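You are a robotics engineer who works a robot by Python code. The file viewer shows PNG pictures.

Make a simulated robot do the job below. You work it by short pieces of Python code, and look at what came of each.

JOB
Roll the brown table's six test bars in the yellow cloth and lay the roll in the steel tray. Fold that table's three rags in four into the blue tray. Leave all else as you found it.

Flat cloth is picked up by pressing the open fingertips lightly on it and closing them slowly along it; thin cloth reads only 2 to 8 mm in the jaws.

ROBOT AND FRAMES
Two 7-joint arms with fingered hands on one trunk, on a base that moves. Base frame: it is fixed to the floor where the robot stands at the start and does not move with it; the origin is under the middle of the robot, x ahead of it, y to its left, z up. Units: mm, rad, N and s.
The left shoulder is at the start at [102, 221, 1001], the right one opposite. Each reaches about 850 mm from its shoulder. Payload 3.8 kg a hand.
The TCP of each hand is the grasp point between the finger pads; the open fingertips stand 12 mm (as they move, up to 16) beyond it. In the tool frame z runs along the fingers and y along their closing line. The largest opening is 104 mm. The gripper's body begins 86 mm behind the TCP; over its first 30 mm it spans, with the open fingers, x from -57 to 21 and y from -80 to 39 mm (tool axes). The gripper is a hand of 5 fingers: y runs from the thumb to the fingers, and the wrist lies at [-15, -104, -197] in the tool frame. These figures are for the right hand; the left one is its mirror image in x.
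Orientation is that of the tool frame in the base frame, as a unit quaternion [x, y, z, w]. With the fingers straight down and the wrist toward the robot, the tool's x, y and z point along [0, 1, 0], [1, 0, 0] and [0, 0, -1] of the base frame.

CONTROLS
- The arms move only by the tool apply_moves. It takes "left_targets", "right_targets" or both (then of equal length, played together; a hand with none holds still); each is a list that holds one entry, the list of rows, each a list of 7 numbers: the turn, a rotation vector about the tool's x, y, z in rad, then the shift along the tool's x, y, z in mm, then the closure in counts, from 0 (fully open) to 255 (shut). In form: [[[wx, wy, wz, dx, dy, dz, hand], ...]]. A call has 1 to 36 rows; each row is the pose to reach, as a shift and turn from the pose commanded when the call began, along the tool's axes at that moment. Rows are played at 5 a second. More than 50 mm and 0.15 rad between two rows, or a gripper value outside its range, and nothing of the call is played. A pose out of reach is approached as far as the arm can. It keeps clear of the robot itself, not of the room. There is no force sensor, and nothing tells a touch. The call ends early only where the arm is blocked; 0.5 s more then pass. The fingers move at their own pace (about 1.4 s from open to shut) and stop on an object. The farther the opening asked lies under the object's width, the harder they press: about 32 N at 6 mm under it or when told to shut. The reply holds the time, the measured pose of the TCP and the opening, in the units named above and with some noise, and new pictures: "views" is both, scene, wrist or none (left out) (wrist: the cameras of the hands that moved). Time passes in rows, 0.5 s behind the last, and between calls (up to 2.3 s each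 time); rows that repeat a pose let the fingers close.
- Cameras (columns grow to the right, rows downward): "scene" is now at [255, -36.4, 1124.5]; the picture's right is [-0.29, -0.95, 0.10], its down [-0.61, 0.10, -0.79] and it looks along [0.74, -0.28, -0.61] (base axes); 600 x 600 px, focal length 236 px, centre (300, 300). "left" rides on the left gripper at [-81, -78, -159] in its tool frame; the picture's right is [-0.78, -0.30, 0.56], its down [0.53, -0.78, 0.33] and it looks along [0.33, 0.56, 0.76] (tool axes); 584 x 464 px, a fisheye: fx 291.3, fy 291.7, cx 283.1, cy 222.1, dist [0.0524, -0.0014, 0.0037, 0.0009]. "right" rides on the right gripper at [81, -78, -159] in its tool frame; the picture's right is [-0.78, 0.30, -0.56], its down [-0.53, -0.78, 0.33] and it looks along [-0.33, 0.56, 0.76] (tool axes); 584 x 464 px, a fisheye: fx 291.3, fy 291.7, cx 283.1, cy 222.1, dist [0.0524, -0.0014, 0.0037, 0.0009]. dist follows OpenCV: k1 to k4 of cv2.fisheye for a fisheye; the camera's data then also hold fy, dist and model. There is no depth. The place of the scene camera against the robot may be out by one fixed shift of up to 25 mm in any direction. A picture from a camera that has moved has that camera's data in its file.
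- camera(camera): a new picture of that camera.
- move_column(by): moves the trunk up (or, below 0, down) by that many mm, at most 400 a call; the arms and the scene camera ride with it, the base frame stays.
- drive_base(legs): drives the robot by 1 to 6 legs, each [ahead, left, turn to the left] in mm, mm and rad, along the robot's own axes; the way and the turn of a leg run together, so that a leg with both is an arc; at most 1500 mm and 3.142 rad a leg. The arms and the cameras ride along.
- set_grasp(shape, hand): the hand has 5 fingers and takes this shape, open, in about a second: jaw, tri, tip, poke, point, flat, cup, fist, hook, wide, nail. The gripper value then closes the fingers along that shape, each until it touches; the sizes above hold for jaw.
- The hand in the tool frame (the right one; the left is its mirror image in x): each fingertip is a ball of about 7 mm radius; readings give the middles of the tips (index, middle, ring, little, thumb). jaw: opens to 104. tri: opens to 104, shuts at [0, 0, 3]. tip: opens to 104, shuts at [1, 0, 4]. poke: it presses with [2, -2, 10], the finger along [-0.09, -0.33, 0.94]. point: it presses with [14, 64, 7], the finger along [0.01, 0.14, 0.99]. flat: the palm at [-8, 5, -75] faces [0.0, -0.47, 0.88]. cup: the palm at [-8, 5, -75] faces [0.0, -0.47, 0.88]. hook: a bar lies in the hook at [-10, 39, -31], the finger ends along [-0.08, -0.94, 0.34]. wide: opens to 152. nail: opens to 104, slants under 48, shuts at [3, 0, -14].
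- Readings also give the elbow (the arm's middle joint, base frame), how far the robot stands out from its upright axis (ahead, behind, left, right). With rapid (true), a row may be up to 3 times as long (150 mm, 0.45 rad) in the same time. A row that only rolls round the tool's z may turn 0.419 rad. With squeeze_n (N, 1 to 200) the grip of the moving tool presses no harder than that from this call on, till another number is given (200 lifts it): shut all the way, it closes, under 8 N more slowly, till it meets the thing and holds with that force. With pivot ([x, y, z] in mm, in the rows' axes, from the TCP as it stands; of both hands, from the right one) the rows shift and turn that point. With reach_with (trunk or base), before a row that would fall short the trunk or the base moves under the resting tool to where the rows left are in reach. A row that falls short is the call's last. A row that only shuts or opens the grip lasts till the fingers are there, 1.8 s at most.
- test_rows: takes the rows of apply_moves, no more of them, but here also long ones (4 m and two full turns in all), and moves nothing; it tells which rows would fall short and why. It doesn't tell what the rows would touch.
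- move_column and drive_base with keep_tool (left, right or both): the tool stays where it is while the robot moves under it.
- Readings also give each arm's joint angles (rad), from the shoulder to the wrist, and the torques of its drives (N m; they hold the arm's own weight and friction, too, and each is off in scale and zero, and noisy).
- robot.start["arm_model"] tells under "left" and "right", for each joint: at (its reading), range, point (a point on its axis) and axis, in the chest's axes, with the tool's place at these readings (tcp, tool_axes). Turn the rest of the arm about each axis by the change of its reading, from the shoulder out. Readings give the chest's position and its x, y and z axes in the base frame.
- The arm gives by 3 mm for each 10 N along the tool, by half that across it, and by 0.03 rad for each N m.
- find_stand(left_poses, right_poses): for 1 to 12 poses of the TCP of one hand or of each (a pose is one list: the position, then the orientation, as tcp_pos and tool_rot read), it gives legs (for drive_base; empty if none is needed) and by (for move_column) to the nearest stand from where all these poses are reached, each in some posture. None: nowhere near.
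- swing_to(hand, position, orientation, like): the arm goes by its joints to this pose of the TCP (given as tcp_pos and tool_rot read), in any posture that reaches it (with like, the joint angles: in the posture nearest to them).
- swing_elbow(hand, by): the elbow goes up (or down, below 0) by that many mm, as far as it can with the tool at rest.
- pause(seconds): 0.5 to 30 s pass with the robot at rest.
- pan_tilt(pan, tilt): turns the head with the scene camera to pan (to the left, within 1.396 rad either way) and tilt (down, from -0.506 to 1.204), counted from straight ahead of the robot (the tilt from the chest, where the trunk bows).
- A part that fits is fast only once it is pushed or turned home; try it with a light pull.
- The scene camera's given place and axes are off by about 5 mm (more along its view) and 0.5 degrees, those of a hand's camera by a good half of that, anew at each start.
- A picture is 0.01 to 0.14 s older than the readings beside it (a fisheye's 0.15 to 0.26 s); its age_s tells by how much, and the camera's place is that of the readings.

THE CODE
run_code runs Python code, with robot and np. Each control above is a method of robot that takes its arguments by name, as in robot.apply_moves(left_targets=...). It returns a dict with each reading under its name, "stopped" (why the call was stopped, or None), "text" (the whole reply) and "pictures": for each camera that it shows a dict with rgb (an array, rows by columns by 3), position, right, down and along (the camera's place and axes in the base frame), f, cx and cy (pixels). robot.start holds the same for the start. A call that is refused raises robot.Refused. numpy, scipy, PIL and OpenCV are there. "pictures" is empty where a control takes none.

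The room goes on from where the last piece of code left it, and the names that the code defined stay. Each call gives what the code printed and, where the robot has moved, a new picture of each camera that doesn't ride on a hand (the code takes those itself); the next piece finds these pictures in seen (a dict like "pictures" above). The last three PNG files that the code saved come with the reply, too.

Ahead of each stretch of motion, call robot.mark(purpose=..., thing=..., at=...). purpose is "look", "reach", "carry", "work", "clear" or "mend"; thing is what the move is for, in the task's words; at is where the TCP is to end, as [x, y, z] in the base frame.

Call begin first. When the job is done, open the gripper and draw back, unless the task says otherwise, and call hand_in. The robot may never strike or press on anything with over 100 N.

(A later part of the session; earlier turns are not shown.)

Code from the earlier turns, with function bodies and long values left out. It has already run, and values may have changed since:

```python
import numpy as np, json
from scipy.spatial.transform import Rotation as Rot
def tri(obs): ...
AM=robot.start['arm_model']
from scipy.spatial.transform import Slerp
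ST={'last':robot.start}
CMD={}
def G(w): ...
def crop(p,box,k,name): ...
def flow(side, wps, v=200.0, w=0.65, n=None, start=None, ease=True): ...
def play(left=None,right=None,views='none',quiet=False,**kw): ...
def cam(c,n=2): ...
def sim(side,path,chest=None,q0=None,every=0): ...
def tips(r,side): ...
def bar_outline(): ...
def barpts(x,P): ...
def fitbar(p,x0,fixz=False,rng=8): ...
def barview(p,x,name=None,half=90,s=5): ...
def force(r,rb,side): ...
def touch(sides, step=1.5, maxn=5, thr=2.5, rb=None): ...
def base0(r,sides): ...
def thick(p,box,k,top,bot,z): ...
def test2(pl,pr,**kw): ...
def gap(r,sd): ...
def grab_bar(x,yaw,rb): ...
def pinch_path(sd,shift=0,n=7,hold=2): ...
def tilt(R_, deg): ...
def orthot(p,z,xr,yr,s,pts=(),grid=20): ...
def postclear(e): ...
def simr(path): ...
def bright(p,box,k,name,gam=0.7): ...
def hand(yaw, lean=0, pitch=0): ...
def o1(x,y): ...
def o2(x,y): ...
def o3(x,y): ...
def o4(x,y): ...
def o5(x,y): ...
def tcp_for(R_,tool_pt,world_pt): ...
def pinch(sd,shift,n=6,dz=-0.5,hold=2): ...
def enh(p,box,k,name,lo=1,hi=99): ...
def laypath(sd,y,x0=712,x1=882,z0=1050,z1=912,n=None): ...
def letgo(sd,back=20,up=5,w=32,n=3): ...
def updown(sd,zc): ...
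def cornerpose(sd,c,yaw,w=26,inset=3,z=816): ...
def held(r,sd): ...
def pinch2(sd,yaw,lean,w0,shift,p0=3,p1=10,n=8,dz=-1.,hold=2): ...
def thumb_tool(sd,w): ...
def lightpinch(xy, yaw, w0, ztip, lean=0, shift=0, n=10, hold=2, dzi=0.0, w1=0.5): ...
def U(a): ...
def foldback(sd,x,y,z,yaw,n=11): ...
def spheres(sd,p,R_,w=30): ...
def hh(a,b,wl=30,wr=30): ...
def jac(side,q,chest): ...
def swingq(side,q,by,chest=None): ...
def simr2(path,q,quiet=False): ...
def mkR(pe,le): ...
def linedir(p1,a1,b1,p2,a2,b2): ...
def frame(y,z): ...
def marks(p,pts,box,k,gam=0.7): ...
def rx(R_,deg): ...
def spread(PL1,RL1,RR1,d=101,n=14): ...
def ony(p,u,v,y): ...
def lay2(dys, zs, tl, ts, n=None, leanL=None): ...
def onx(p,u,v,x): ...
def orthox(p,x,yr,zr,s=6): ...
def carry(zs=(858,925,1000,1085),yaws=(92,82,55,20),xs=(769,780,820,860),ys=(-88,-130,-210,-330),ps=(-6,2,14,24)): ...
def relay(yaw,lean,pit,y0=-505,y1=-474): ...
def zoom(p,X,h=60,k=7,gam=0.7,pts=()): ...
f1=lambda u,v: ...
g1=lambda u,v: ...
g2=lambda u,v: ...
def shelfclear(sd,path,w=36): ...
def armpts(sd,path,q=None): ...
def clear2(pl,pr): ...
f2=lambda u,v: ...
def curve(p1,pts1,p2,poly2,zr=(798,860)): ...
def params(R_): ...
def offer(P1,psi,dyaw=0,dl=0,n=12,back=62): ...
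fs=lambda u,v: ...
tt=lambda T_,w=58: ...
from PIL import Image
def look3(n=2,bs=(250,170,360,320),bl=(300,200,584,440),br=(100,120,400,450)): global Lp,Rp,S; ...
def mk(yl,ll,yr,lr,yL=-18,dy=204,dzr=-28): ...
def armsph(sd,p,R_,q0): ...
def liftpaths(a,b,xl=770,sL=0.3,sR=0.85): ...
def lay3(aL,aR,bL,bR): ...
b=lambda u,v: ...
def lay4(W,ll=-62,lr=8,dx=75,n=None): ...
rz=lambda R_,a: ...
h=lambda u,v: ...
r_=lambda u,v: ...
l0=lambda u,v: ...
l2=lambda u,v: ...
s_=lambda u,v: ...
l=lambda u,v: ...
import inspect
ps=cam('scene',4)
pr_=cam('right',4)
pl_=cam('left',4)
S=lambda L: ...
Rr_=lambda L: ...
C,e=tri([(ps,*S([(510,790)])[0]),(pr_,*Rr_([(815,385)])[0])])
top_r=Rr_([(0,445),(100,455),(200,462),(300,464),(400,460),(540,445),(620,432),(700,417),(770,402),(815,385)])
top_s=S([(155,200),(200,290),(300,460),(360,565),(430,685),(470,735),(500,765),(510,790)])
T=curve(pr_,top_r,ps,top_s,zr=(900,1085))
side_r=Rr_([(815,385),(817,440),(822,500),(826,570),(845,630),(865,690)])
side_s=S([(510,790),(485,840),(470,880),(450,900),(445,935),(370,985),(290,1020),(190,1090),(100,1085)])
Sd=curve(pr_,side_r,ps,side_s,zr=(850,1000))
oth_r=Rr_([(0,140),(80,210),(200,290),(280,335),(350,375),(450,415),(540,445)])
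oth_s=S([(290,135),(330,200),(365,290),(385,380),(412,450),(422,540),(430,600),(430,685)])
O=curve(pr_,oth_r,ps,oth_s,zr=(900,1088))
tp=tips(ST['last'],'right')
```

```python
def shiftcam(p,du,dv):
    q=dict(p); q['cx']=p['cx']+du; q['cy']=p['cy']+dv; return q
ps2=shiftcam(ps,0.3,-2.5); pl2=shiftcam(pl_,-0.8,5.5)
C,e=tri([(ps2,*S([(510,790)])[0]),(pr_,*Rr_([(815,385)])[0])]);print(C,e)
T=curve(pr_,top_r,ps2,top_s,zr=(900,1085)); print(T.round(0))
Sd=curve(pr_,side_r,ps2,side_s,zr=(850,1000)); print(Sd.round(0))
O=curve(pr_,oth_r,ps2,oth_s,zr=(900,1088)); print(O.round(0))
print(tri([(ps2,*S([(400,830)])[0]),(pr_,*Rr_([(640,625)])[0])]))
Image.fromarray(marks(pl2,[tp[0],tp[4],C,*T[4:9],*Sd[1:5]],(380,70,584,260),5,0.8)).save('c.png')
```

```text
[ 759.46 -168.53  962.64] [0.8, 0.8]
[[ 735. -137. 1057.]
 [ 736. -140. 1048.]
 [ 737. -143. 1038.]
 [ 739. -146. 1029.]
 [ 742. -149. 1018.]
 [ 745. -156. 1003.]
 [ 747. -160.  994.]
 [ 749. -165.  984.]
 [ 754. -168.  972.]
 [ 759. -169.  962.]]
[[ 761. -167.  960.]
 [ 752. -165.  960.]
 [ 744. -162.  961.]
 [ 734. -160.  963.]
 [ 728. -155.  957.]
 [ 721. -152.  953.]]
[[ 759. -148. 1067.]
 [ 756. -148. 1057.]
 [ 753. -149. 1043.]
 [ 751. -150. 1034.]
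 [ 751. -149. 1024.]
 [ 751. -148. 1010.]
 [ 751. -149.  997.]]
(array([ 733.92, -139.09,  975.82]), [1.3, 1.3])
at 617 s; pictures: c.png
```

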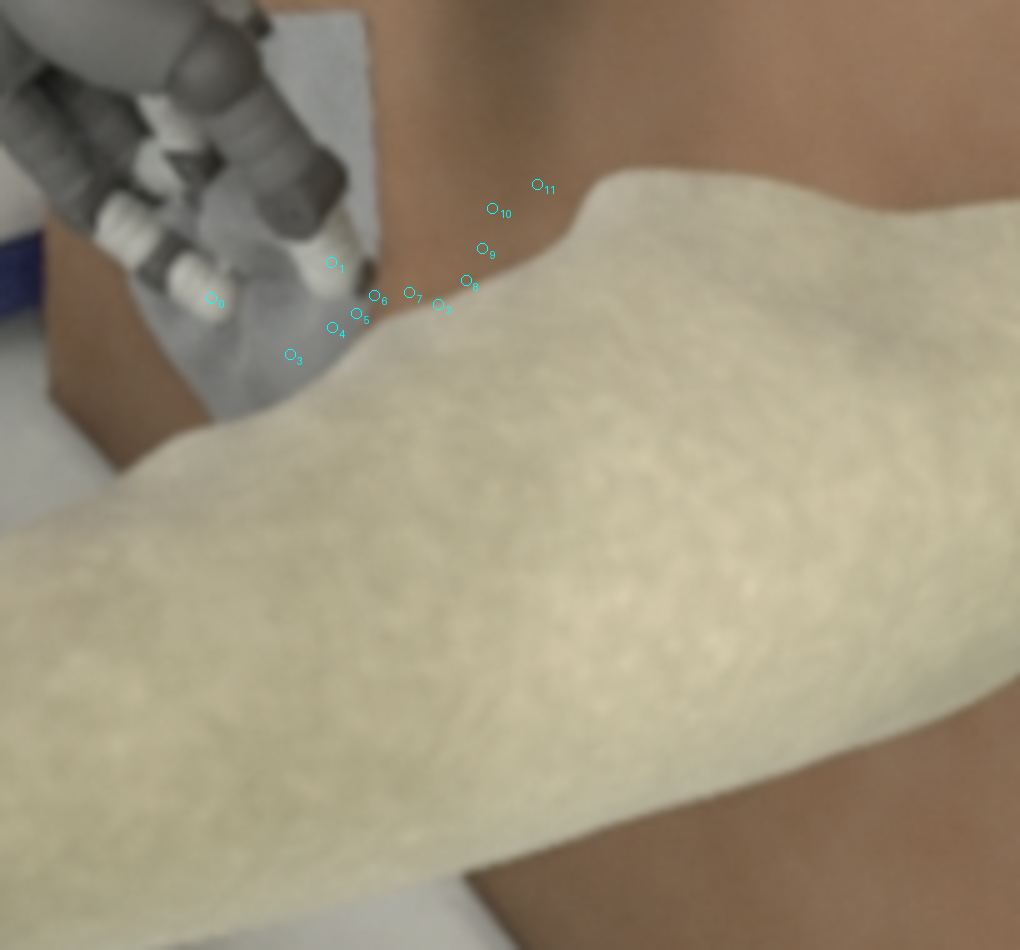

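```python
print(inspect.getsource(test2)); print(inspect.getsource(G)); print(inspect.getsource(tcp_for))
Rg=hand(20,-70)
pr=flow('right',[dict(p=(775,-225,1000),R=hand(-15,-68),g=G(32)),dict(p=(745,-195,1052),R=Rg,g=G(24))],v=160,w=0.65)
pr2=flow('right',[dict(p=(728,-140,1045)),dict(p=(735,-158,975))],start=pr[-1])
print(len(pr)); simr(pr+pr2); print(clear2([tuple(CMD['left'])],pr+pr2)); test2(None,pr+pr2)
```

```text
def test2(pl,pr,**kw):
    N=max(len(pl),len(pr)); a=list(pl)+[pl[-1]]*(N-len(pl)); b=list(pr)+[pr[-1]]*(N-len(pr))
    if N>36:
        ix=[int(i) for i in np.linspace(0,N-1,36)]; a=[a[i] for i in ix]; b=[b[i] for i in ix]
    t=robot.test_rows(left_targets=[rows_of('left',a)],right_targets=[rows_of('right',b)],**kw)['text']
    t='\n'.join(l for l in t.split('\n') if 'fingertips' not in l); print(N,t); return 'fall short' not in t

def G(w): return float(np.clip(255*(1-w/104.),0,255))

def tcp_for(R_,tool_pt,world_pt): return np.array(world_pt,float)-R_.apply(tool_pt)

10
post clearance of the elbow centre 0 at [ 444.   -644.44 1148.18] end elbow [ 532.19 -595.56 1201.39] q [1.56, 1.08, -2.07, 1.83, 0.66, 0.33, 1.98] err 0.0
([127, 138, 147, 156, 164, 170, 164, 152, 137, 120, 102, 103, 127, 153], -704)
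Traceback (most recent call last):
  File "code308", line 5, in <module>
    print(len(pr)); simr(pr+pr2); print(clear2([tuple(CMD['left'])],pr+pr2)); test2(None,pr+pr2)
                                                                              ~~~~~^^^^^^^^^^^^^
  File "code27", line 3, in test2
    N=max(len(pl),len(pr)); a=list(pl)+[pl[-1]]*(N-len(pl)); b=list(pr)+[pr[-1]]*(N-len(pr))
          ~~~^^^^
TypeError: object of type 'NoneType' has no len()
at 617 s; pictures: none, as the robot has not moved
```

```python
for yy in (-140,-80):
  for yaw in (-35,-20,-5,10):
    for zz in (1045,):
        a=flow('right',[dict(p=(745,yy-50,zz),R=hand(yaw,-70),g=G(24)),dict(p=(735,yy,zz)),dict(p=(735,yy-18,zz-70))],v=160)
        print(yy,yaw,end=' '); simr(a)
```

```text
-140 -35 post clearance of the elbow centre 88 at [ 384.93 -548.    989.41] end elbow [ 362.83 -525.8   971.81] q [-0.0, 0.57, -0.61, 2.25, -0.55, -0.91, 2.34] err 0.0
-140 -20 post clearance of the elbow centre 38 at [ 401.94 -600.48 1040.72] end elbow [ 379.03 -567.04 1001.94] q [0.02, 0.74, -0.52, 2.23, -0.2, -0.62, 2.19] err 0.0
-140 -5 post clearance of the elbow centre 3 at [ 430.17 -635.25 1109.49] end elbow [ 417.99 -602.13 1049.94] q [0.19, 0.95, -0.61, 2.13, 0.23, -0.33, 1.97] err 0.0
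-140 10 post clearance of the elbow centre 0 at [ 434.31 -645.41 1138.31] end elbow [ 493.97 -616.43 1151.9 ] q [1.05, 1.17, -1.51, 1.97, 1.09, 0.07, 1.42] err 0.1
-80 -35 post clearance of the elbow centre 120 at [ 382.91 -513.4   969.03] end elbow [ 384.22 -474.42  953.75] q [0.13, 0.41, -0.75, 2.14, -0.63, -0.99, 2.32] err 0.0
-80 -20 post clearance of the elbow centre 77 at [ 424.52 -545.66 1001.04] end elbow [ 399.05 -516.51  974.61] q [0.15, 0.56, -0.67, 2.15, -0.28, -0.72, 2.15] err 0.0
-80 -5 post clearance of the elbow centre 31 at [ 437.94 -590.55 1047.7 ] end elbow [ 435.59 -554.79 1012.91] q [0.29, 0.75, -0.71, 2.08, 0.16, -0.46, 1.93] err 0.0
-80 10 post clearance of the elbow centre 4 at [ 451.34 -618.37 1096.48] end elbow [ 495.76 -580.32 1085.18] q [0.72, 0.95, -1.11, 1.93, 0.82, -0.15, 1.54] err 0.1
at 617 s; pictures: none, as the robot has not moved
```

```python
print(np.array(AM['left']['range']).T)
for P in ((765,-100,1172),(740,-60,1172),(720,-70,1172)):
  for yaw,lean in ((-128,-66),(-143,-66),(-158,-66),(-143,-80)):
    a=flow('left',[dict(p=P,R=hand(yaw,lean))],v=100,w=0.5); print(P,yaw,lean,end=' '); sim('left',a)
```

```text
[[-1.15 -0.4  -2.57  0.03 -2.86 -2.01 -3.  ]
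 [ 2.97  2.57  2.57  2.51  2.86  2.01  3.  ]]
(765, -100, 1172) -128 -66 left end elbow [ 425.5   270.64 1198.87] wrist [ 692.19   89.47 1265.94] q [1.47, 0.77, -1.25, 1.69, 2.36, -0.85, -2.24] worst 0.1 min-y elbow [ 425.5   270.64 1198.87]
(765, -100, 1172) -143 -66 left end elbow [ 454.6   242.04 1193.77] wrist [ 743.71  101.85 1265.94] q [1.46, 0.63, -1.2, 1.42, 2.48, -1.2, -2.47] worst 0.1 min-y elbow [ 454.6   242.04 1193.77]
(765, -100, 1172) -158 -66 left end elbow [ 488.67  197.91 1202.02] wrist [ 796.67  100.48 1265.94] q [1.5, 0.44, -1.2, 1.09, 2.54, -1.56, -2.64] worst 0.1 min-y elbow [ 488.67  197.91 1202.02]
(765, -100, 1172) -143 -80 left end elbow [ 438.99  246.73 1151.85] wrist [ 733.15  115.88 1221.05] q [1.26, 0.65, -1.06, 1.47, 2.54, -1.13, -2.7] worst 0.1 min-y elbow [ 438.99  246.73 1151.85]
(740, -60, 1172) -128 -66 left end elbow [ 390.52  295.82 1200.92] wrist [ 667.19  129.47 1265.94] q [1.45, 0.92, -1.24, 1.78, 2.43, -0.89, -2.29] worst 0.1 min-y elbow [ 394.85  292.63 1259.53]
(740, -60, 1172) -143 -66 left end elbow [ 424.36  270.94 1194.28] wrist [ 718.71  141.85 1265.94] q [1.44, 0.77, -1.19, 1.52, 2.53, -1.23, -2.49] worst 0.1 min-y elbow [ 424.36  270.94 1194.28]
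(740, -60, 1172) -158 -66 left end elbow [ 462.97  233.26 1198.63] wrist [ 771.68  140.48 1265.94] q [1.48, 0.59, -1.19, 1.22, 2.57, -1.57, -2.64] worst 0.1 min-y elbow [ 462.97  233.26 1198.63]
(740, -60, 1172) -143 -80 left end elbow [ 408.07  274.52 1155.32] wrist [ 708.15  155.87 1221.05] q [1.24, 0.79, -1.04, 1.56, 2.6, -1.17, -2.72] worst 0.1 min-y elbow [ 408.07  274.52 1155.32]
(720, -70, 1172) -128 -66 left end elbow [ 380.38  301.89 1202.8 ] wrist [ 647.19  119.47 1265.94] q [1.45, 0.96, -1.25, 1.87, 2.42, -0.84, -2.25] worst 0.1 min-y elbow [ 393.98  293.15 1259.77]
(720, -70, 1172) -143 -66 left end elbow [ 413.33  279.53 1193.87] wrist [ 698.71  131.85 1265.94] q [1.43, 0.82, -1.19, 1.63, 2.53, -1.17, -2.46] worst 0.1 min-y elbow [ 413.33  279.53 1193.87]
(720, -70, 1172) -158 -66 left end elbow [ 451.43  245.71 1195.14] wrist [ 751.68  130.48 1265.94] q [1.46, 0.64, -1.19, 1.35, 2.58, -1.51, -2.61] worst 0.1 min-y elbow [ 451.43  245.71 1195.14]
(720, -70, 1172) -143 -80 left end elbow [ 396.09  282.68 1154.51] wrist [ 688.15  145.87 1221.05] q [1.22, 0.84, -1.04, 1.67, 2.6, -1.11, -2.71] worst 0.1 min-y elbow [ 396.09  282.68 1154.51]
at 617 s; pictures: none, as the robot has not moved
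```

```python
PLn=np.array([800,-70,1172.]); RLn=hand(-148,-66)
pl=flow('left',[dict(p=PLn,R=RLn)],n=12)
# ease
def eased(side,p1,R1,n,g1=None):
    p0,R0_,g0=CMD[side]; sl=Slerp([0,1],Rot.concatenate([R0_,R1])); g1=g0 if g1 is None else g1
    out=[]
    for t in np.linspace(0,1,n+1)[1:]:
        s=3*t*t-2*t**3; out.append((p0+(np.array(p1,float)-p0)*s,sl(s),g0+(g1-g0)*s))
    return out
pl=eased('left',PLn,RLn,12)
pr=eased('right',(735,-165,1005),hand(-37,-70),12,G(26))
pr2=flow('right',[dict(p=(742,-78,1045)),dict(p=(738,-90,975))],start=pr[-1])
simr(pr+pr2); print(clear2(pl,pr+pr2)); test2(pl,pr+pr2)
```

```text
post clearance of the elbow centre 116 at [ 369.89 -524.71  972.31] end elbow [ 386.51 -459.94  950.06] q [0.15, 0.36, -0.77, 2.11, -0.67, -1.03, 2.33] err 0.0
([118, 120, 124, 130, 138, 146, 156, 166, 175, 179, 178, 178, 140, 117, 108, 111, 134, 152], -584)
18 every row is in reach
at 617 s; pictures: scene
```

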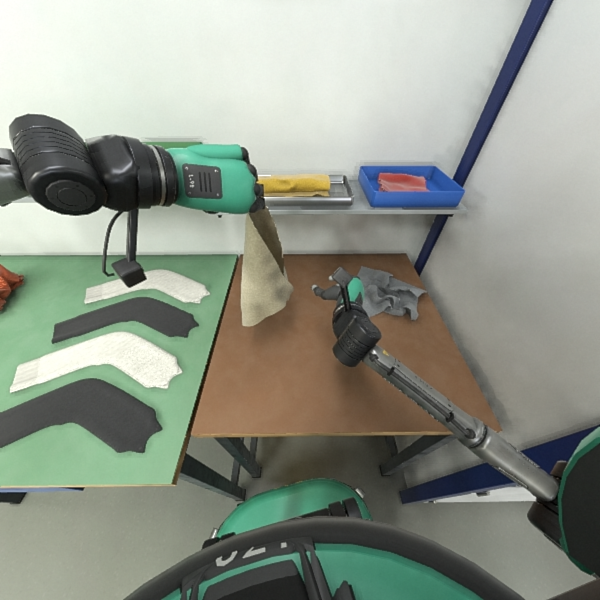

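```python
robot.mark(purpose='reach',thing='cream rag',at=[735,-165,1005])
r=play(left=pl,right=pr); print(held(r,'left'))
```

```text
t 619.5 stopped None base [253.9, -176.8, 0.202] chest [244.4, -178.7, 1229.3] out [650.0, 360.0, 400.0, 440.0]
  left [ 800.2  -69.4 1172.4] err [0.2 0.6 0.4] [0.005, 0.0, -0.004] w 9.1 elbow [483.1, 203.9, 1190.0] q [1.447, 0.461, -1.07, 1.065, 2.412, -1.491, -2.564]
  right [ 735.9 -165.5 1003.1] err [ 0.9 -0.5 -1.9] [-0.003, -0.003, -0.002] w 24.5 elbow [372.0, -525.9, 971.9] q [0.033, 0.576, -0.6, 2.328, -0.503, -1.014, 2.299]
13.7
at 620 s; pictures: scene
```

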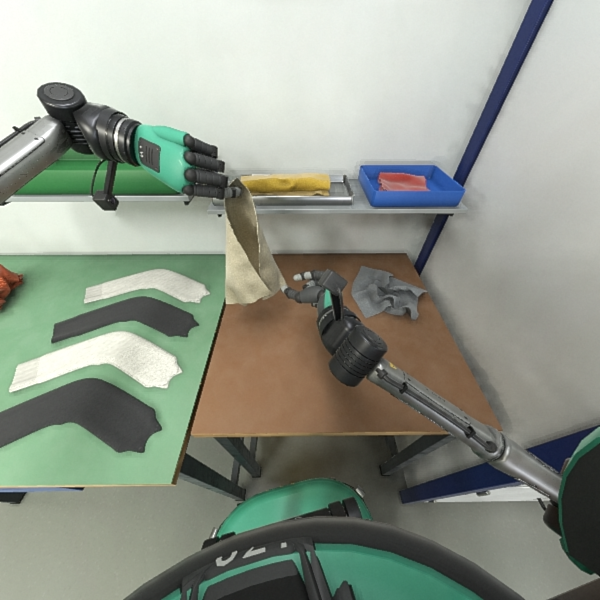

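```python
ps=cam('scene',3); pr_=cam('right',3); pl_=cam('left',3)
tp=tips(ST['last'],'right')
Image.fromarray(marks(ps,[tp[0],tp[4]],(200,180,340,340),7,0.8)).save('a.png')
Image.fromarray(marks(pr_,[tp[0],tp[4]],(0,100,400,464),3,0.8)).save('b.png')
Image.fromarray(marks(pl_,[tp[0],tp[4]],(0,0,584,464),2,0.8)).save('c.png')
```

```text
at 624 s; pictures: a.png, b.png, c.png
```

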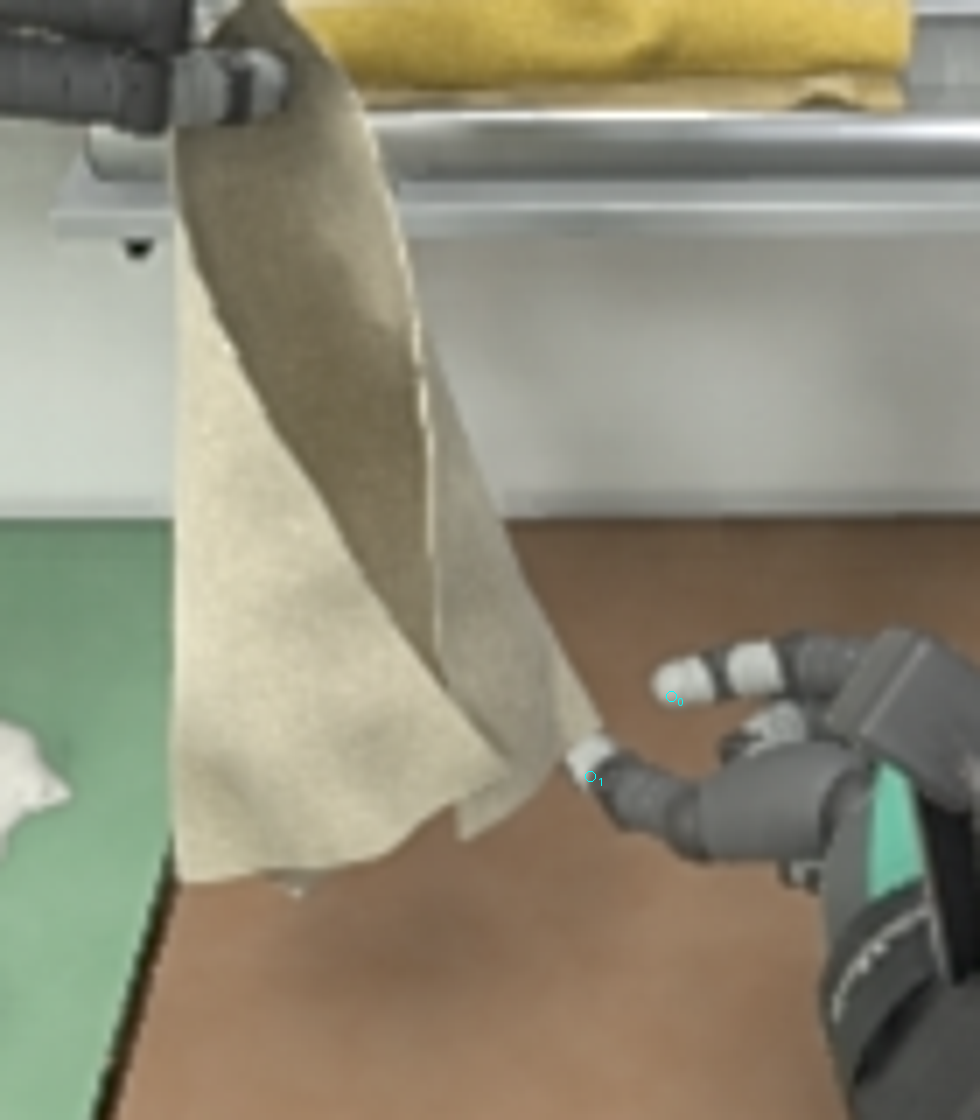

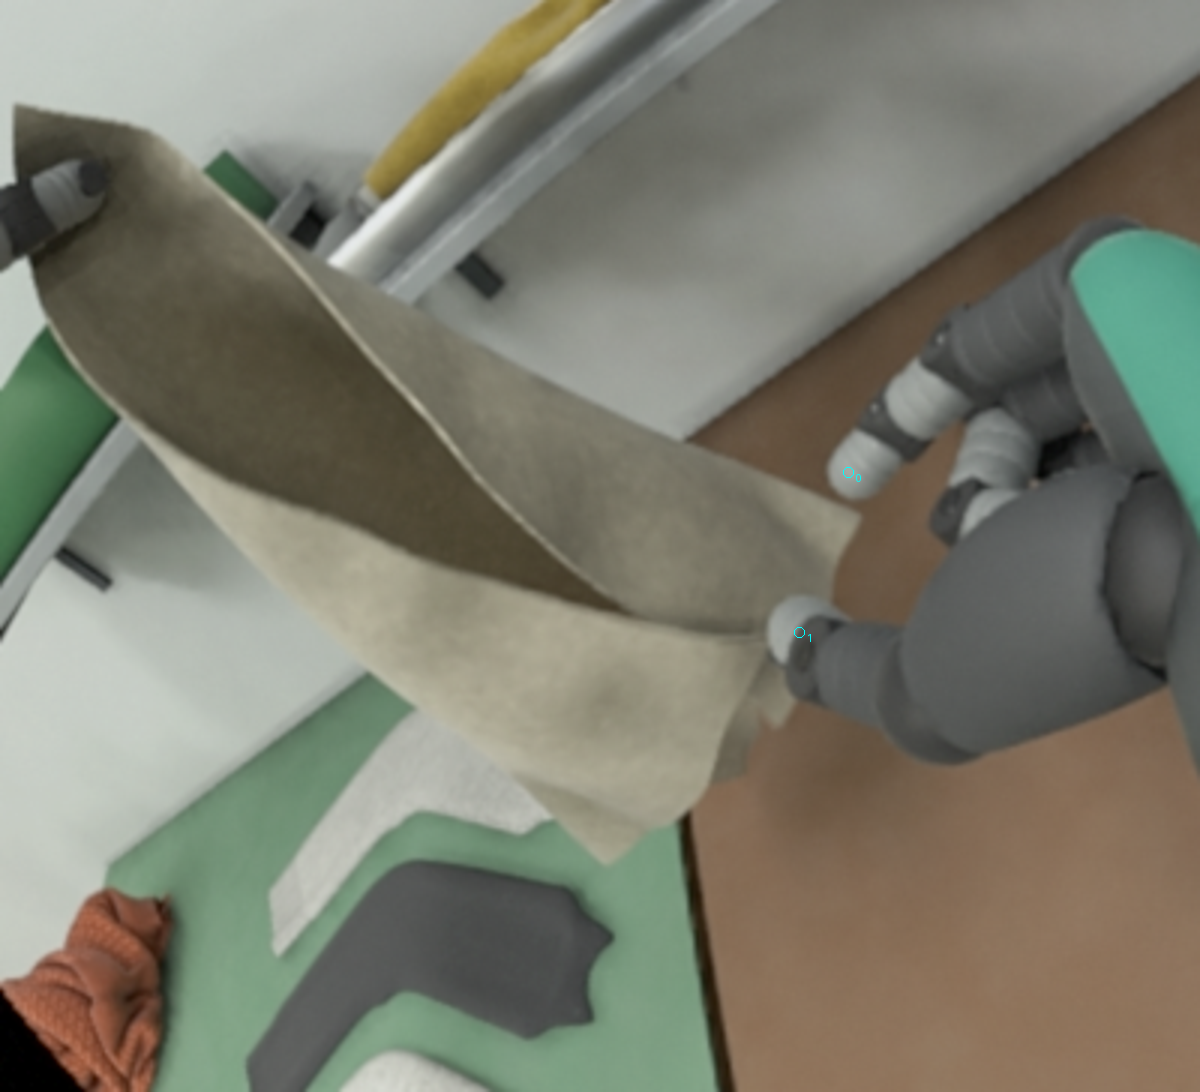

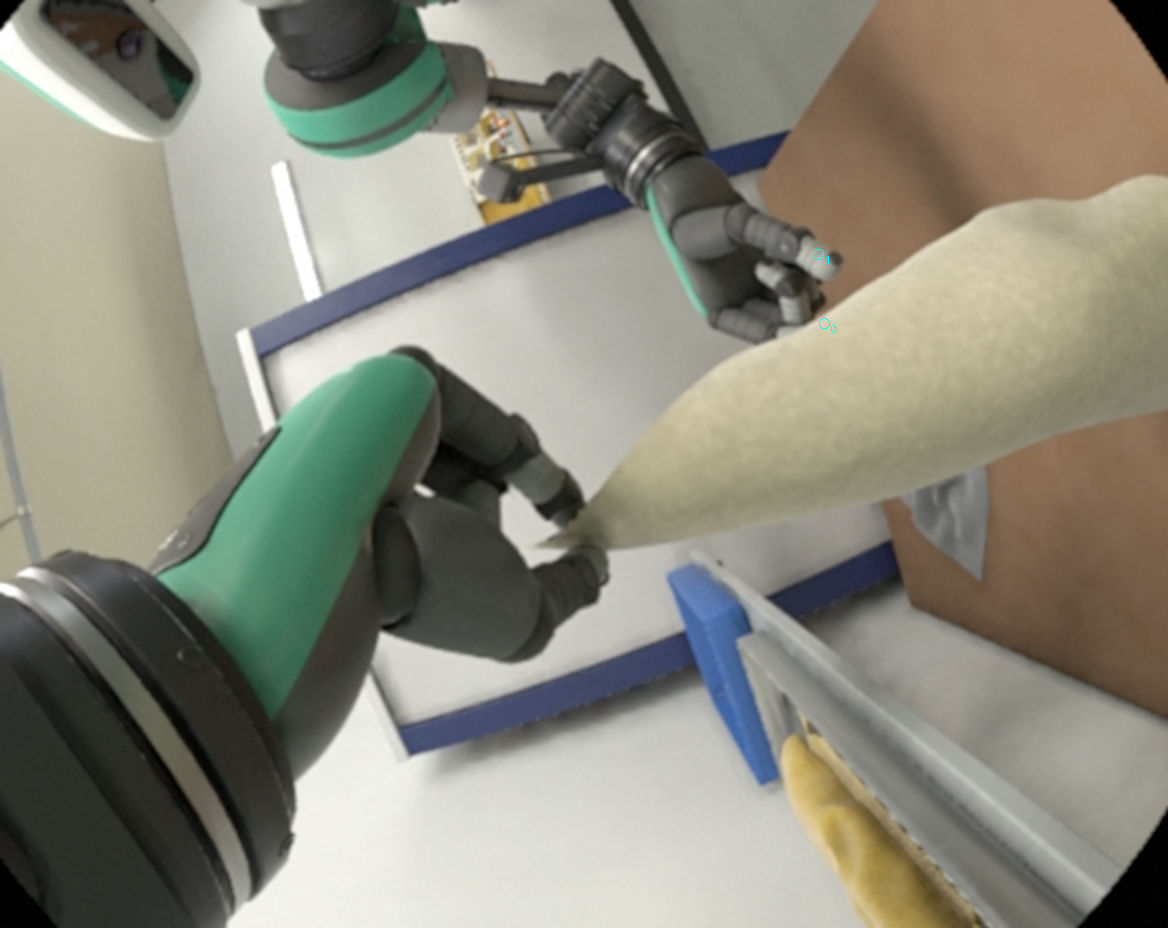

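```python
S=lambda L:[(200+x/7-.43,180+y/7-.43) for x,y in L]
Rr_=lambda L:[(x/3-.33,100+y/3-.33) for x,y in L]
ps2=shiftcam(ps,0.6,-2.2); pr2_=shiftcam(pr_,1.5,-0.5)
top_s=S([(185,240),(225,335),(270,420),(330,510),(385,600),(440,680),(480,735),(513,768)])
top_r=Rr_([(205,470),(300,505),(400,548),(480,575),(560,597),(630,615),(700,635),(740,640),(768,642)])
C,e=tri([(ps2,*top_s[-1]),(pr2_,*top_r[-1])]);print(C,e)
T=curve(pr2_,top_r,ps2,top_s,zr=(900,1130)); print(T.round(0))
oth_s=S([(360,100),(395,210),(415,330),(428,450),(433,560),(438,670)])
oth_r=Rr_([(270,240),(340,320),(410,400),(480,485),(550,555),(615,608)])
O=curve(pr2_,oth_r,ps2,oth_s,zr=(900,1135)); print(O.round(0))
print('spot',tri([(ps2,*S([(385,730)])[0]),(pr2_,*Rr_([(605,700)])[0])]))
print('spot2',tri([(ps2,*S([(300,600)])[0]),(pr2_,*Rr_([(450,600)])[0])]))
print('other corner',tri([(ps2,*S([(465,840)])[0]),(pr2_,*Rr_([(778,728)])[0])]))
print('side pt',tri([(ps2,*S([(390,850)])[0]),(pr2_,*Rr_([(690,812)])[0])]))
print('low corner',tri([(ps2,*S([(297,895)])[0]),(pr2_,*Rr_([(745,772)])[0])]))
print(pr_['position'],tp[[0,4]])
enh(pr_,(150,250,310,400),7,'b.png'); enh(ps,(235,255,300,315),14,'a.png')
```

```text
[ 753.32 -122.7   967.41] [0.6, 0.6]
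[[ 752.  -68. 1105.]
 [ 755.  -73. 1082.]
 [ 752.  -84. 1060.]
 [ 752.  -90. 1041.]
 [ 755.  -96. 1020.]
 [ 755. -104. 1002.]
 [ 753. -112.  985.]
 [ 754. -118.  974.]
 [ 756. -121.  966.]]
[[ 783. -105. 1125.]
 [ 775. -107. 1102.]
 [ 766. -108. 1080.]
 [ 758. -107. 1056.]
 [ 754. -106. 1032.]
 [ 754. -104. 1008.]]
spot (array([739.16, -88.35, 996.66]), [0.1, 0.1])
spot2 (array([ 762.76,  -66.01, 1030.18]), [2.9, 2.9])
other corner (array([ 744.39, -105.98,  943.63]), [0.4, 0.4])
side pt (array([716.65, -88.72, 968.36]), [0.2, 0.2])
low corner (array([808.79, -24.83, 842.7 ]), [0.6, 0.6])
[ 602.16 -217.   1134.18] [[ 753.76 -174.04 1002.33]
 [ 720.27 -151.03 1001.84]]
at 624 s; pictures: b.png, a.png
```

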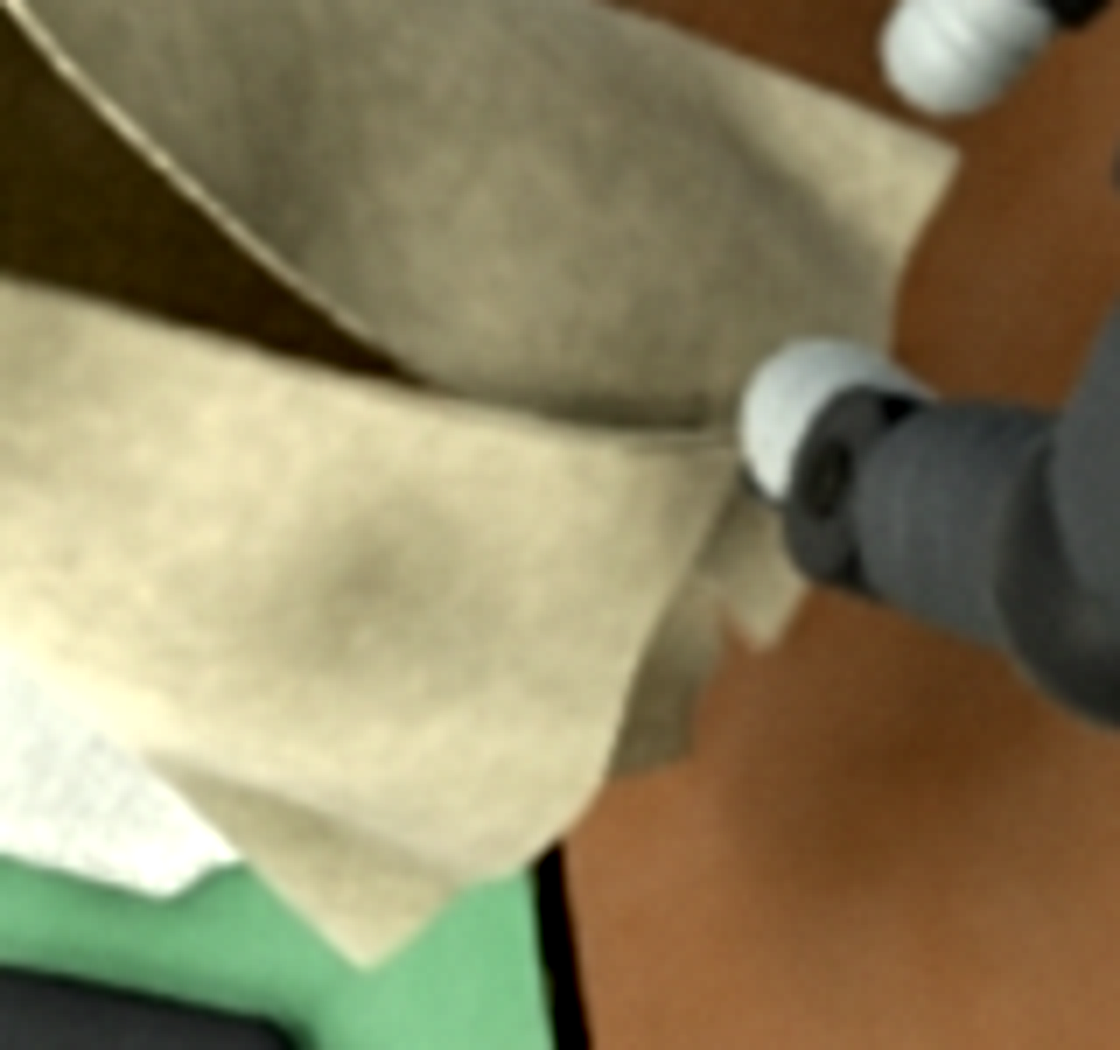

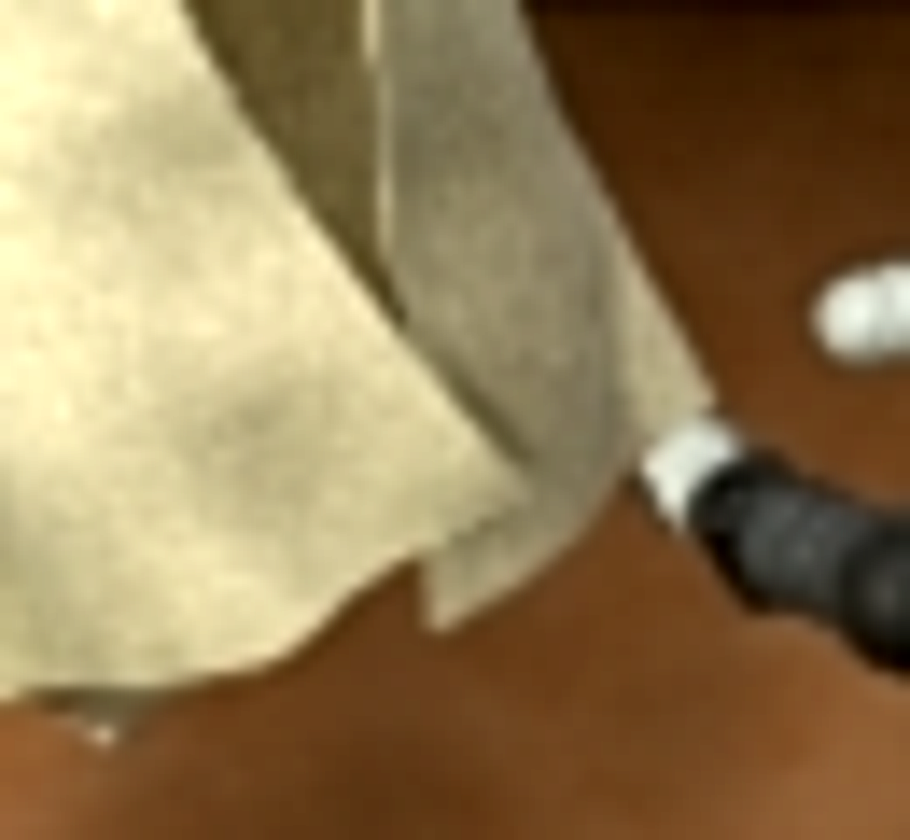

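```python
pl2=shiftcam(pl_,2.5,4.5)
side_r=Rr_([(768,642),(752,675),(738,705),(722,750),(712,785),(690,812),(650,835),(607,862)])
side_s=S([(513,768),(485,790),(455,803),(425,822),(390,850),(340,868),(290,876),(180,882)])
Sd=curve(pr2_,side_r,ps2,side_s,zr=(900,1000)); print(Sd.round(0), np.linalg.norm(Sd-PLn,axis=1).round(0))
Image.fromarray(marks(pl2,[tp[0],tp[4],*T[1:],*Sd[1:]],(340,60,584,260),4,0.8)).save('c.png')
```

```text
[[ 754. -123.  968.]
 [ 739. -121.  976.]
 [ 733. -114.  976.]
 [ 738.  -94.  956.]
 [ 733.  -84.  950.]
 [ 739.  -64.  936.]
 [ 746.  -36.  924.]
 [ 742.  -19.  928.]] [216. 211. 212. 225. 232. 244. 256. 256.]
at 624 s; pictures: c.png
```

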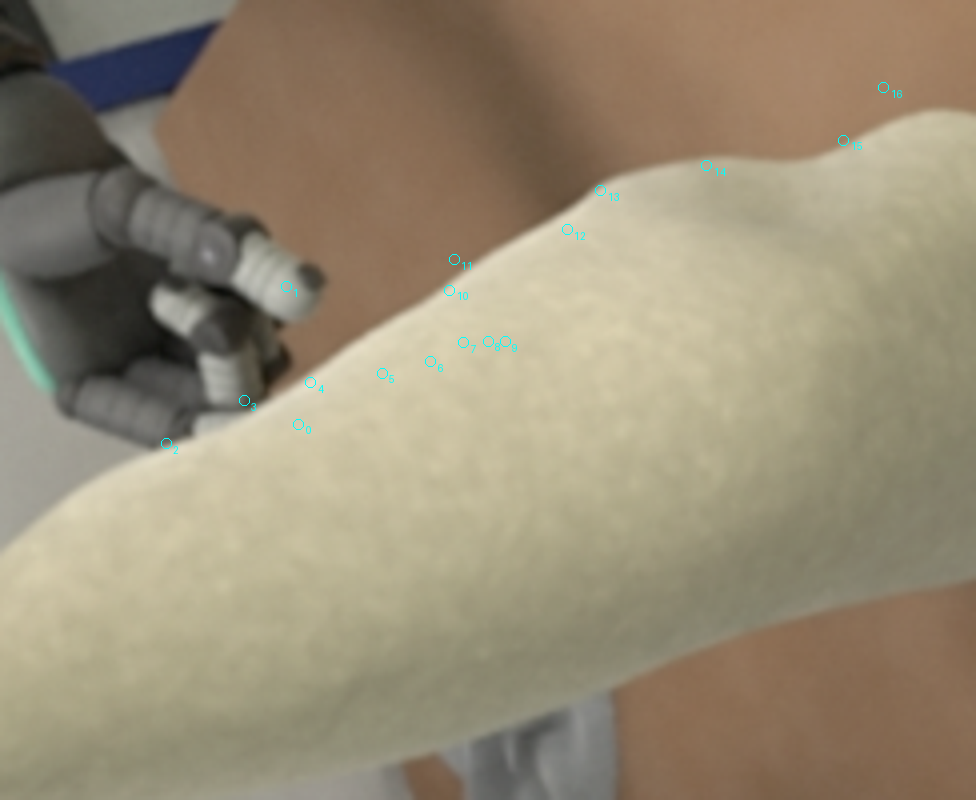

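```python
f=np.array(ST['last']['right_fingertips']); print(f[[0,4]])
Rg=hand(-34,-70); it=np.array([f[0,0],15.5,f[0,2]])
IP=[(742,-125,1055),(745,-98,1080),(764,-78,1078),(763,-69,1062),(760,-81,1028)]
wps=[dict(p=tcp_for(Rg,it,X),R=Rg,g=G(17),v=v) for X,v in zip(IP,(130,110,70,60,70))]
pr=flow('right',wps)
pr2=flow('right',[dict(p=tcp_for(Rg,it,X),v=70) for X in ((754,-93,997),(748,-101,979))],start=pr[-1])
print(len(pr)); simr(pr+pr2); print(clear2([tuple(CMD['left'])],pr+pr2)); test2([tuple(CMD['left'])],pr+pr2)
```

```text
[[  0.6  19.4   4. ]
 [ -0.4 -21.2   2.4]]
11
post clearance of the elbow centre 120 at [ 383.97 -512.85  967.66] end elbow [ 390.29 -477.92  954.89] q [0.15, 0.42, -0.76, 2.16, -0.6, -1.0, 2.32] err 0.0
([155, 133, 112, 89, 79, 74, 73, 81, 92, 105, 120, 132, 140, 148, 158], -572)
15 every row is in reach
at 627 s; pictures: scene
```

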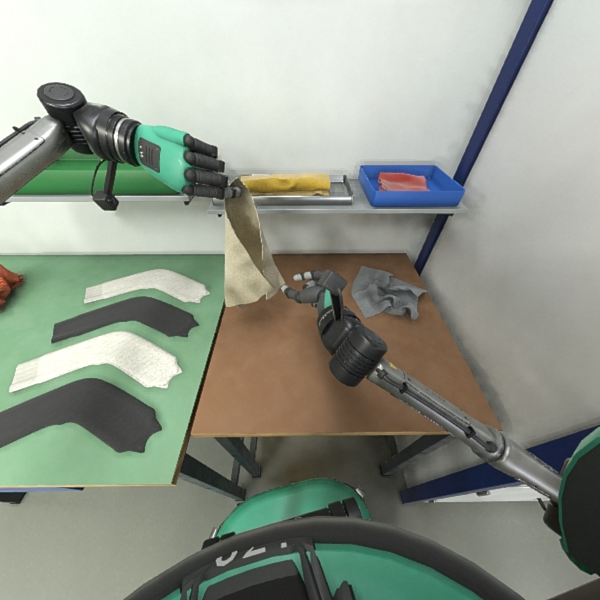

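```python
ps=cam('scene',3); pr_=cam('right',3)
ps2=shiftcam(ps,0.6,-2.2); pr2_=shiftcam(pr_,1.5,-0.5)
Image.fromarray(marks(ps2,[*T,*O],(200,180,340,340),7,0.8)).save('a.png')
Image.fromarray(marks(pr2_,[*T,*O],(0,100,400,464),3,0.8)).save('b.png')
```

```text
at 627 s; pictures: a.png, b.png
```

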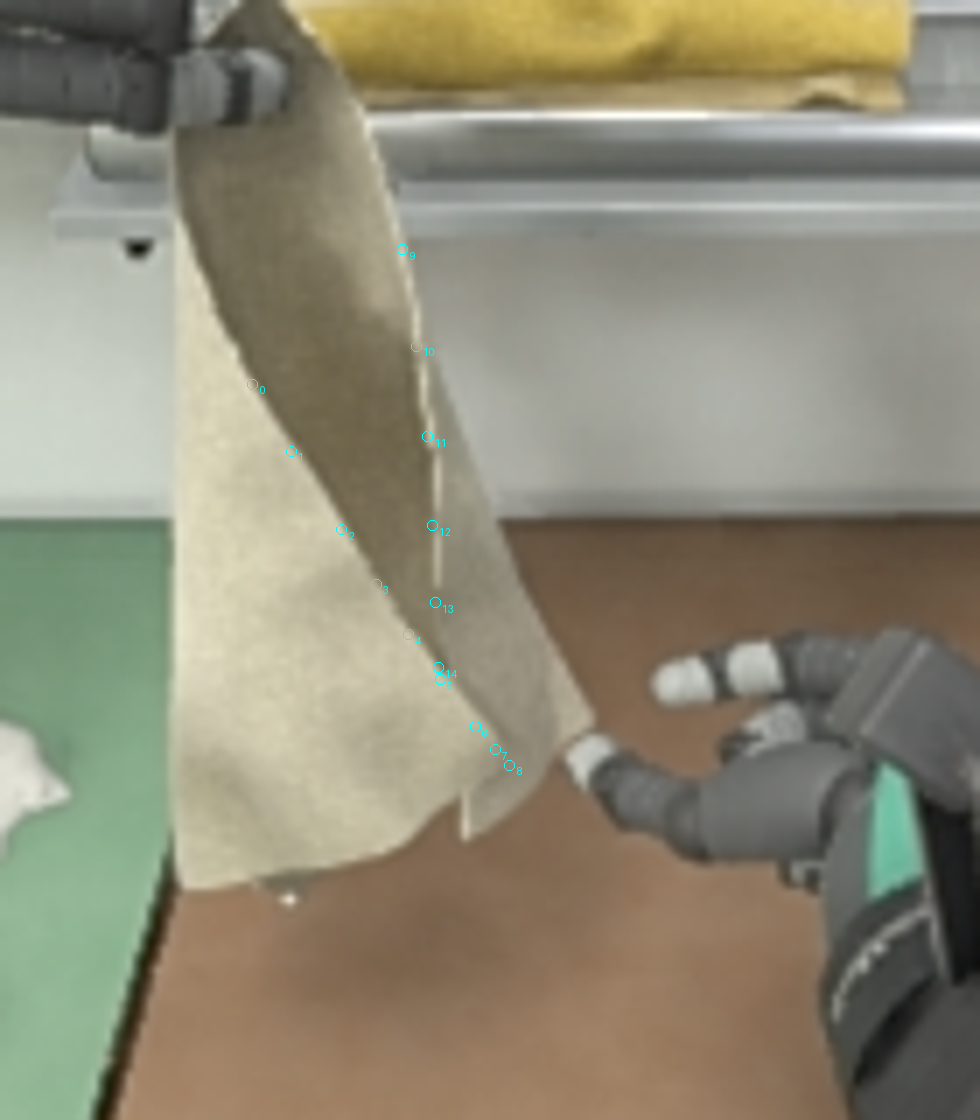

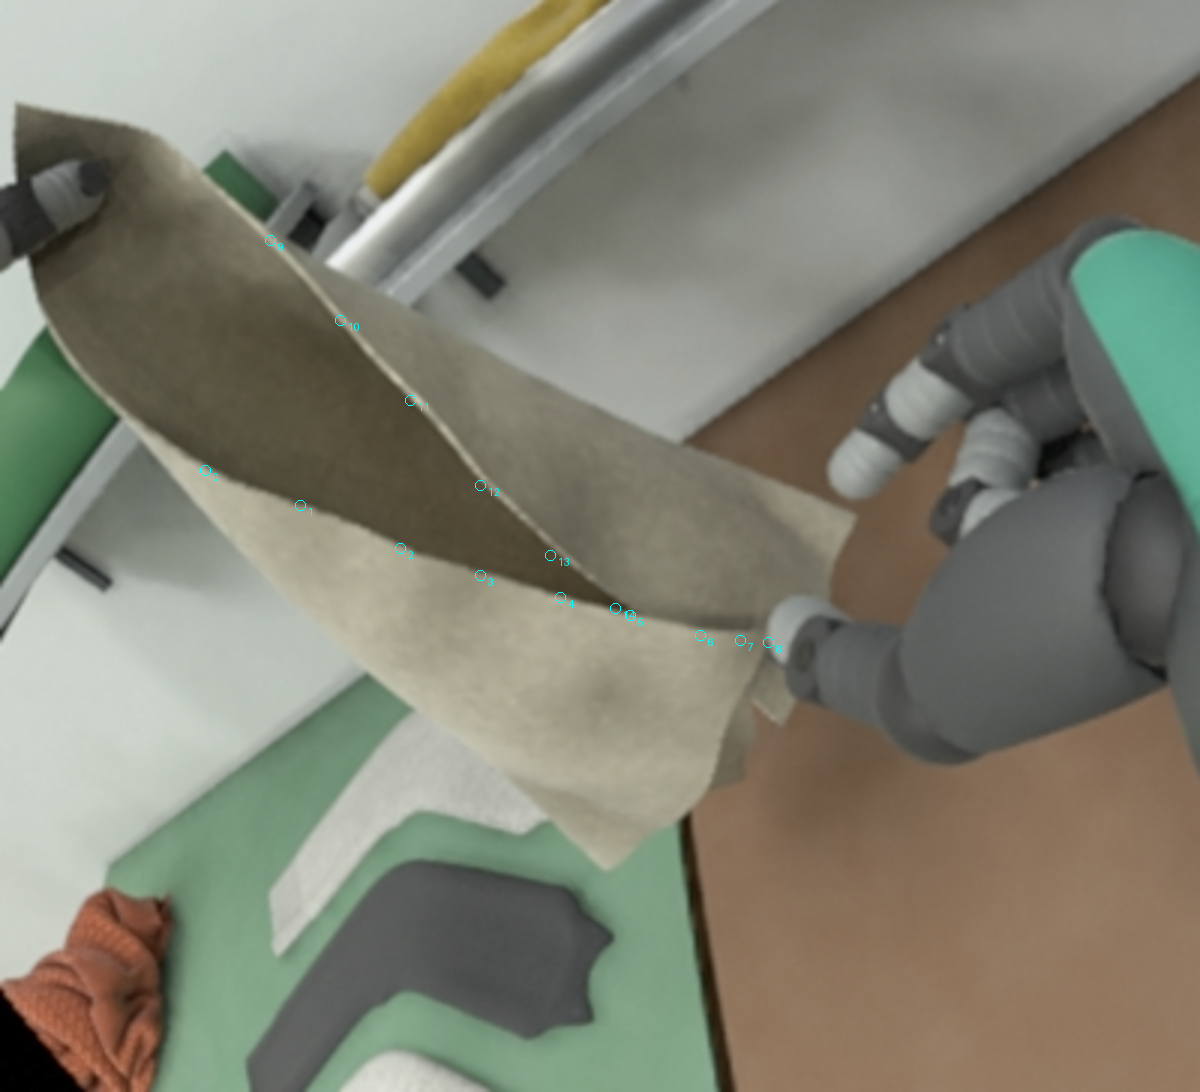

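```python
robot.mark(purpose='reach',thing='cream rag',at=[float(x) for x in pr2[-1][0].round()])
r=play(right=pr); print(held(r,'left'),held(r,'right'))
ps=cam('scene',2); pr_=cam('right',2)
crop(ps,(200,180,340,340),7,'a.png'); enh(pr_,(100,100,420,400),3,'b.png')
```

```text
t 630.0 stopped None base [253.9, -176.8, 0.202] chest [244.4, -179.0, 1229.5] out [650.0, 360.0, 400.0, 370.0]
  right [ 746.3  -76.6 1027.4] err [ 1.37 -0.98 -1.4 ] [-0.002, -0.0, -0.002] w 15.6 elbow [417.1, -448.1, 953.9] q [0.258, 0.335, -0.757, 2.173, -0.508, -1.112, 2.189]
13.7 32.1
at 631 s; pictures: scene, a.png, b.png
```

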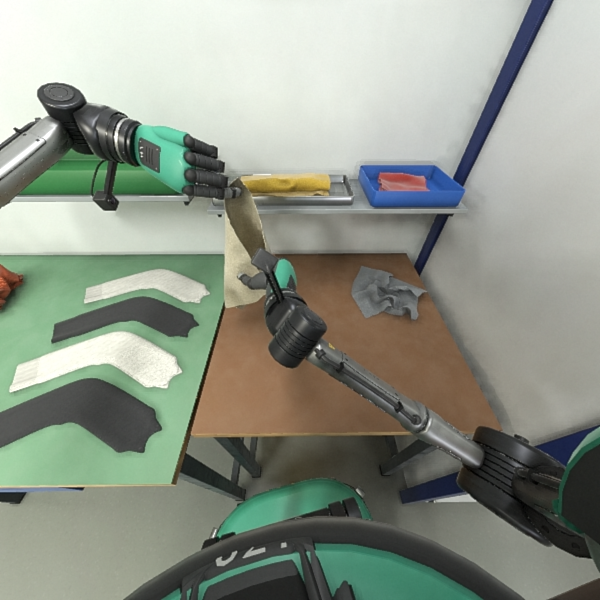

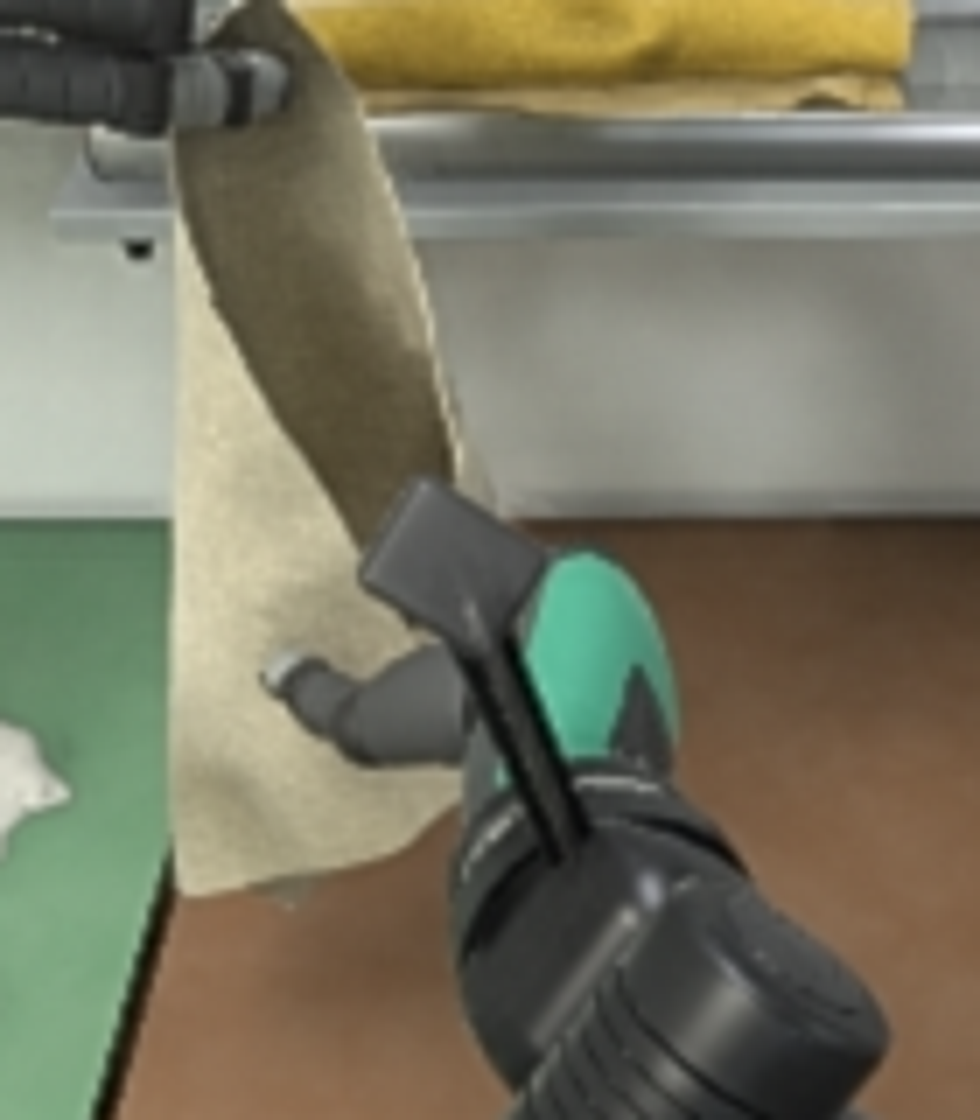

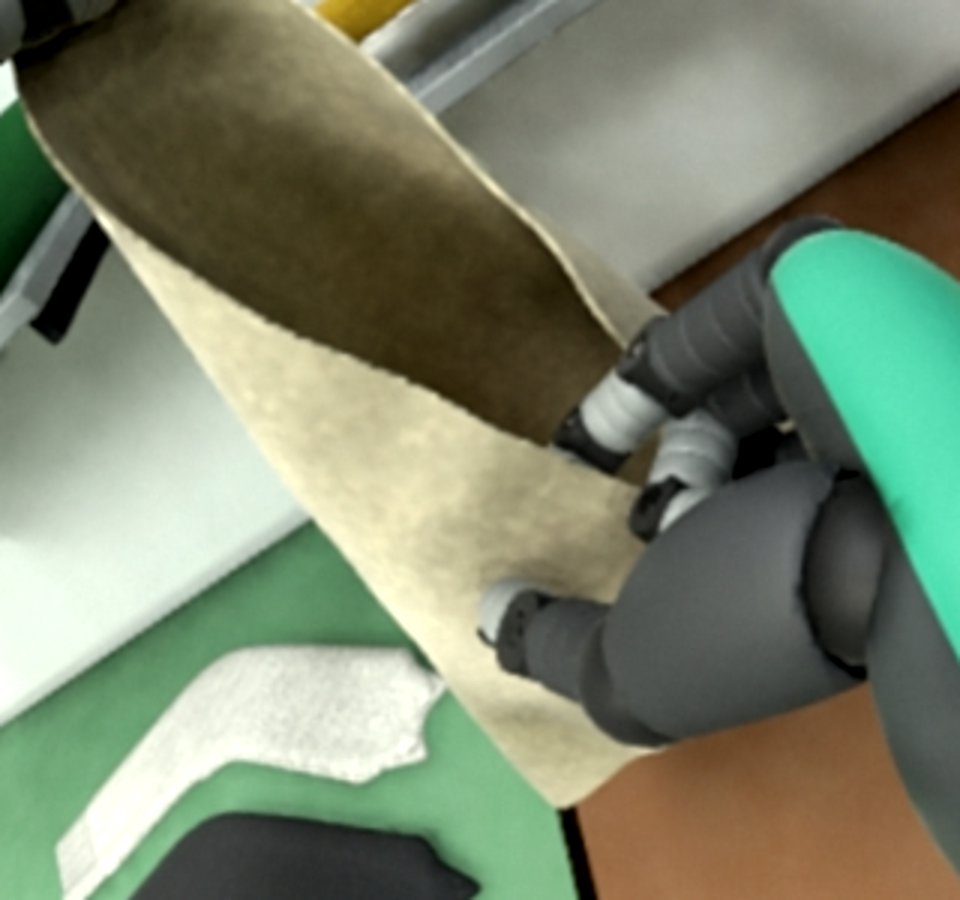

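```python
pr2=flow('right',[dict(p=tcp_for(Rg,it,X),v=70) for X in ((754,-92,999),(747,-100,981))])
r=play(right=pr2); print(held(r,'left'),held(r,'right'))
ps=cam('scene',2); pr_=cam('right',2); pl_=cam('left',2)
crop(ps,(210,240,310,340),9,'a.png'); enh(pr_,(180,180,380,380),5,'b.png'); enh(pl_,(380,60,584,260),4,'c.png')
```

```text
t 633.4 stopped None base [253.9, -176.8, 0.202] chest [244.4, -178.9, 1229.3] out [650.0, 360.0, 400.0, 390.0]
  right [733.  -94.9 980.1] err [ 1.07 -0.28 -1.7 ] [-0.0, 0.001, -0.001] w 15.6 elbow [390.2, -476.9, 955.2] q [0.148, 0.419, -0.768, 2.157, -0.607, -1.005, 2.314]
13.7 32.1
at 634 s; pictures: scene, a.png, b.png, c.png
```

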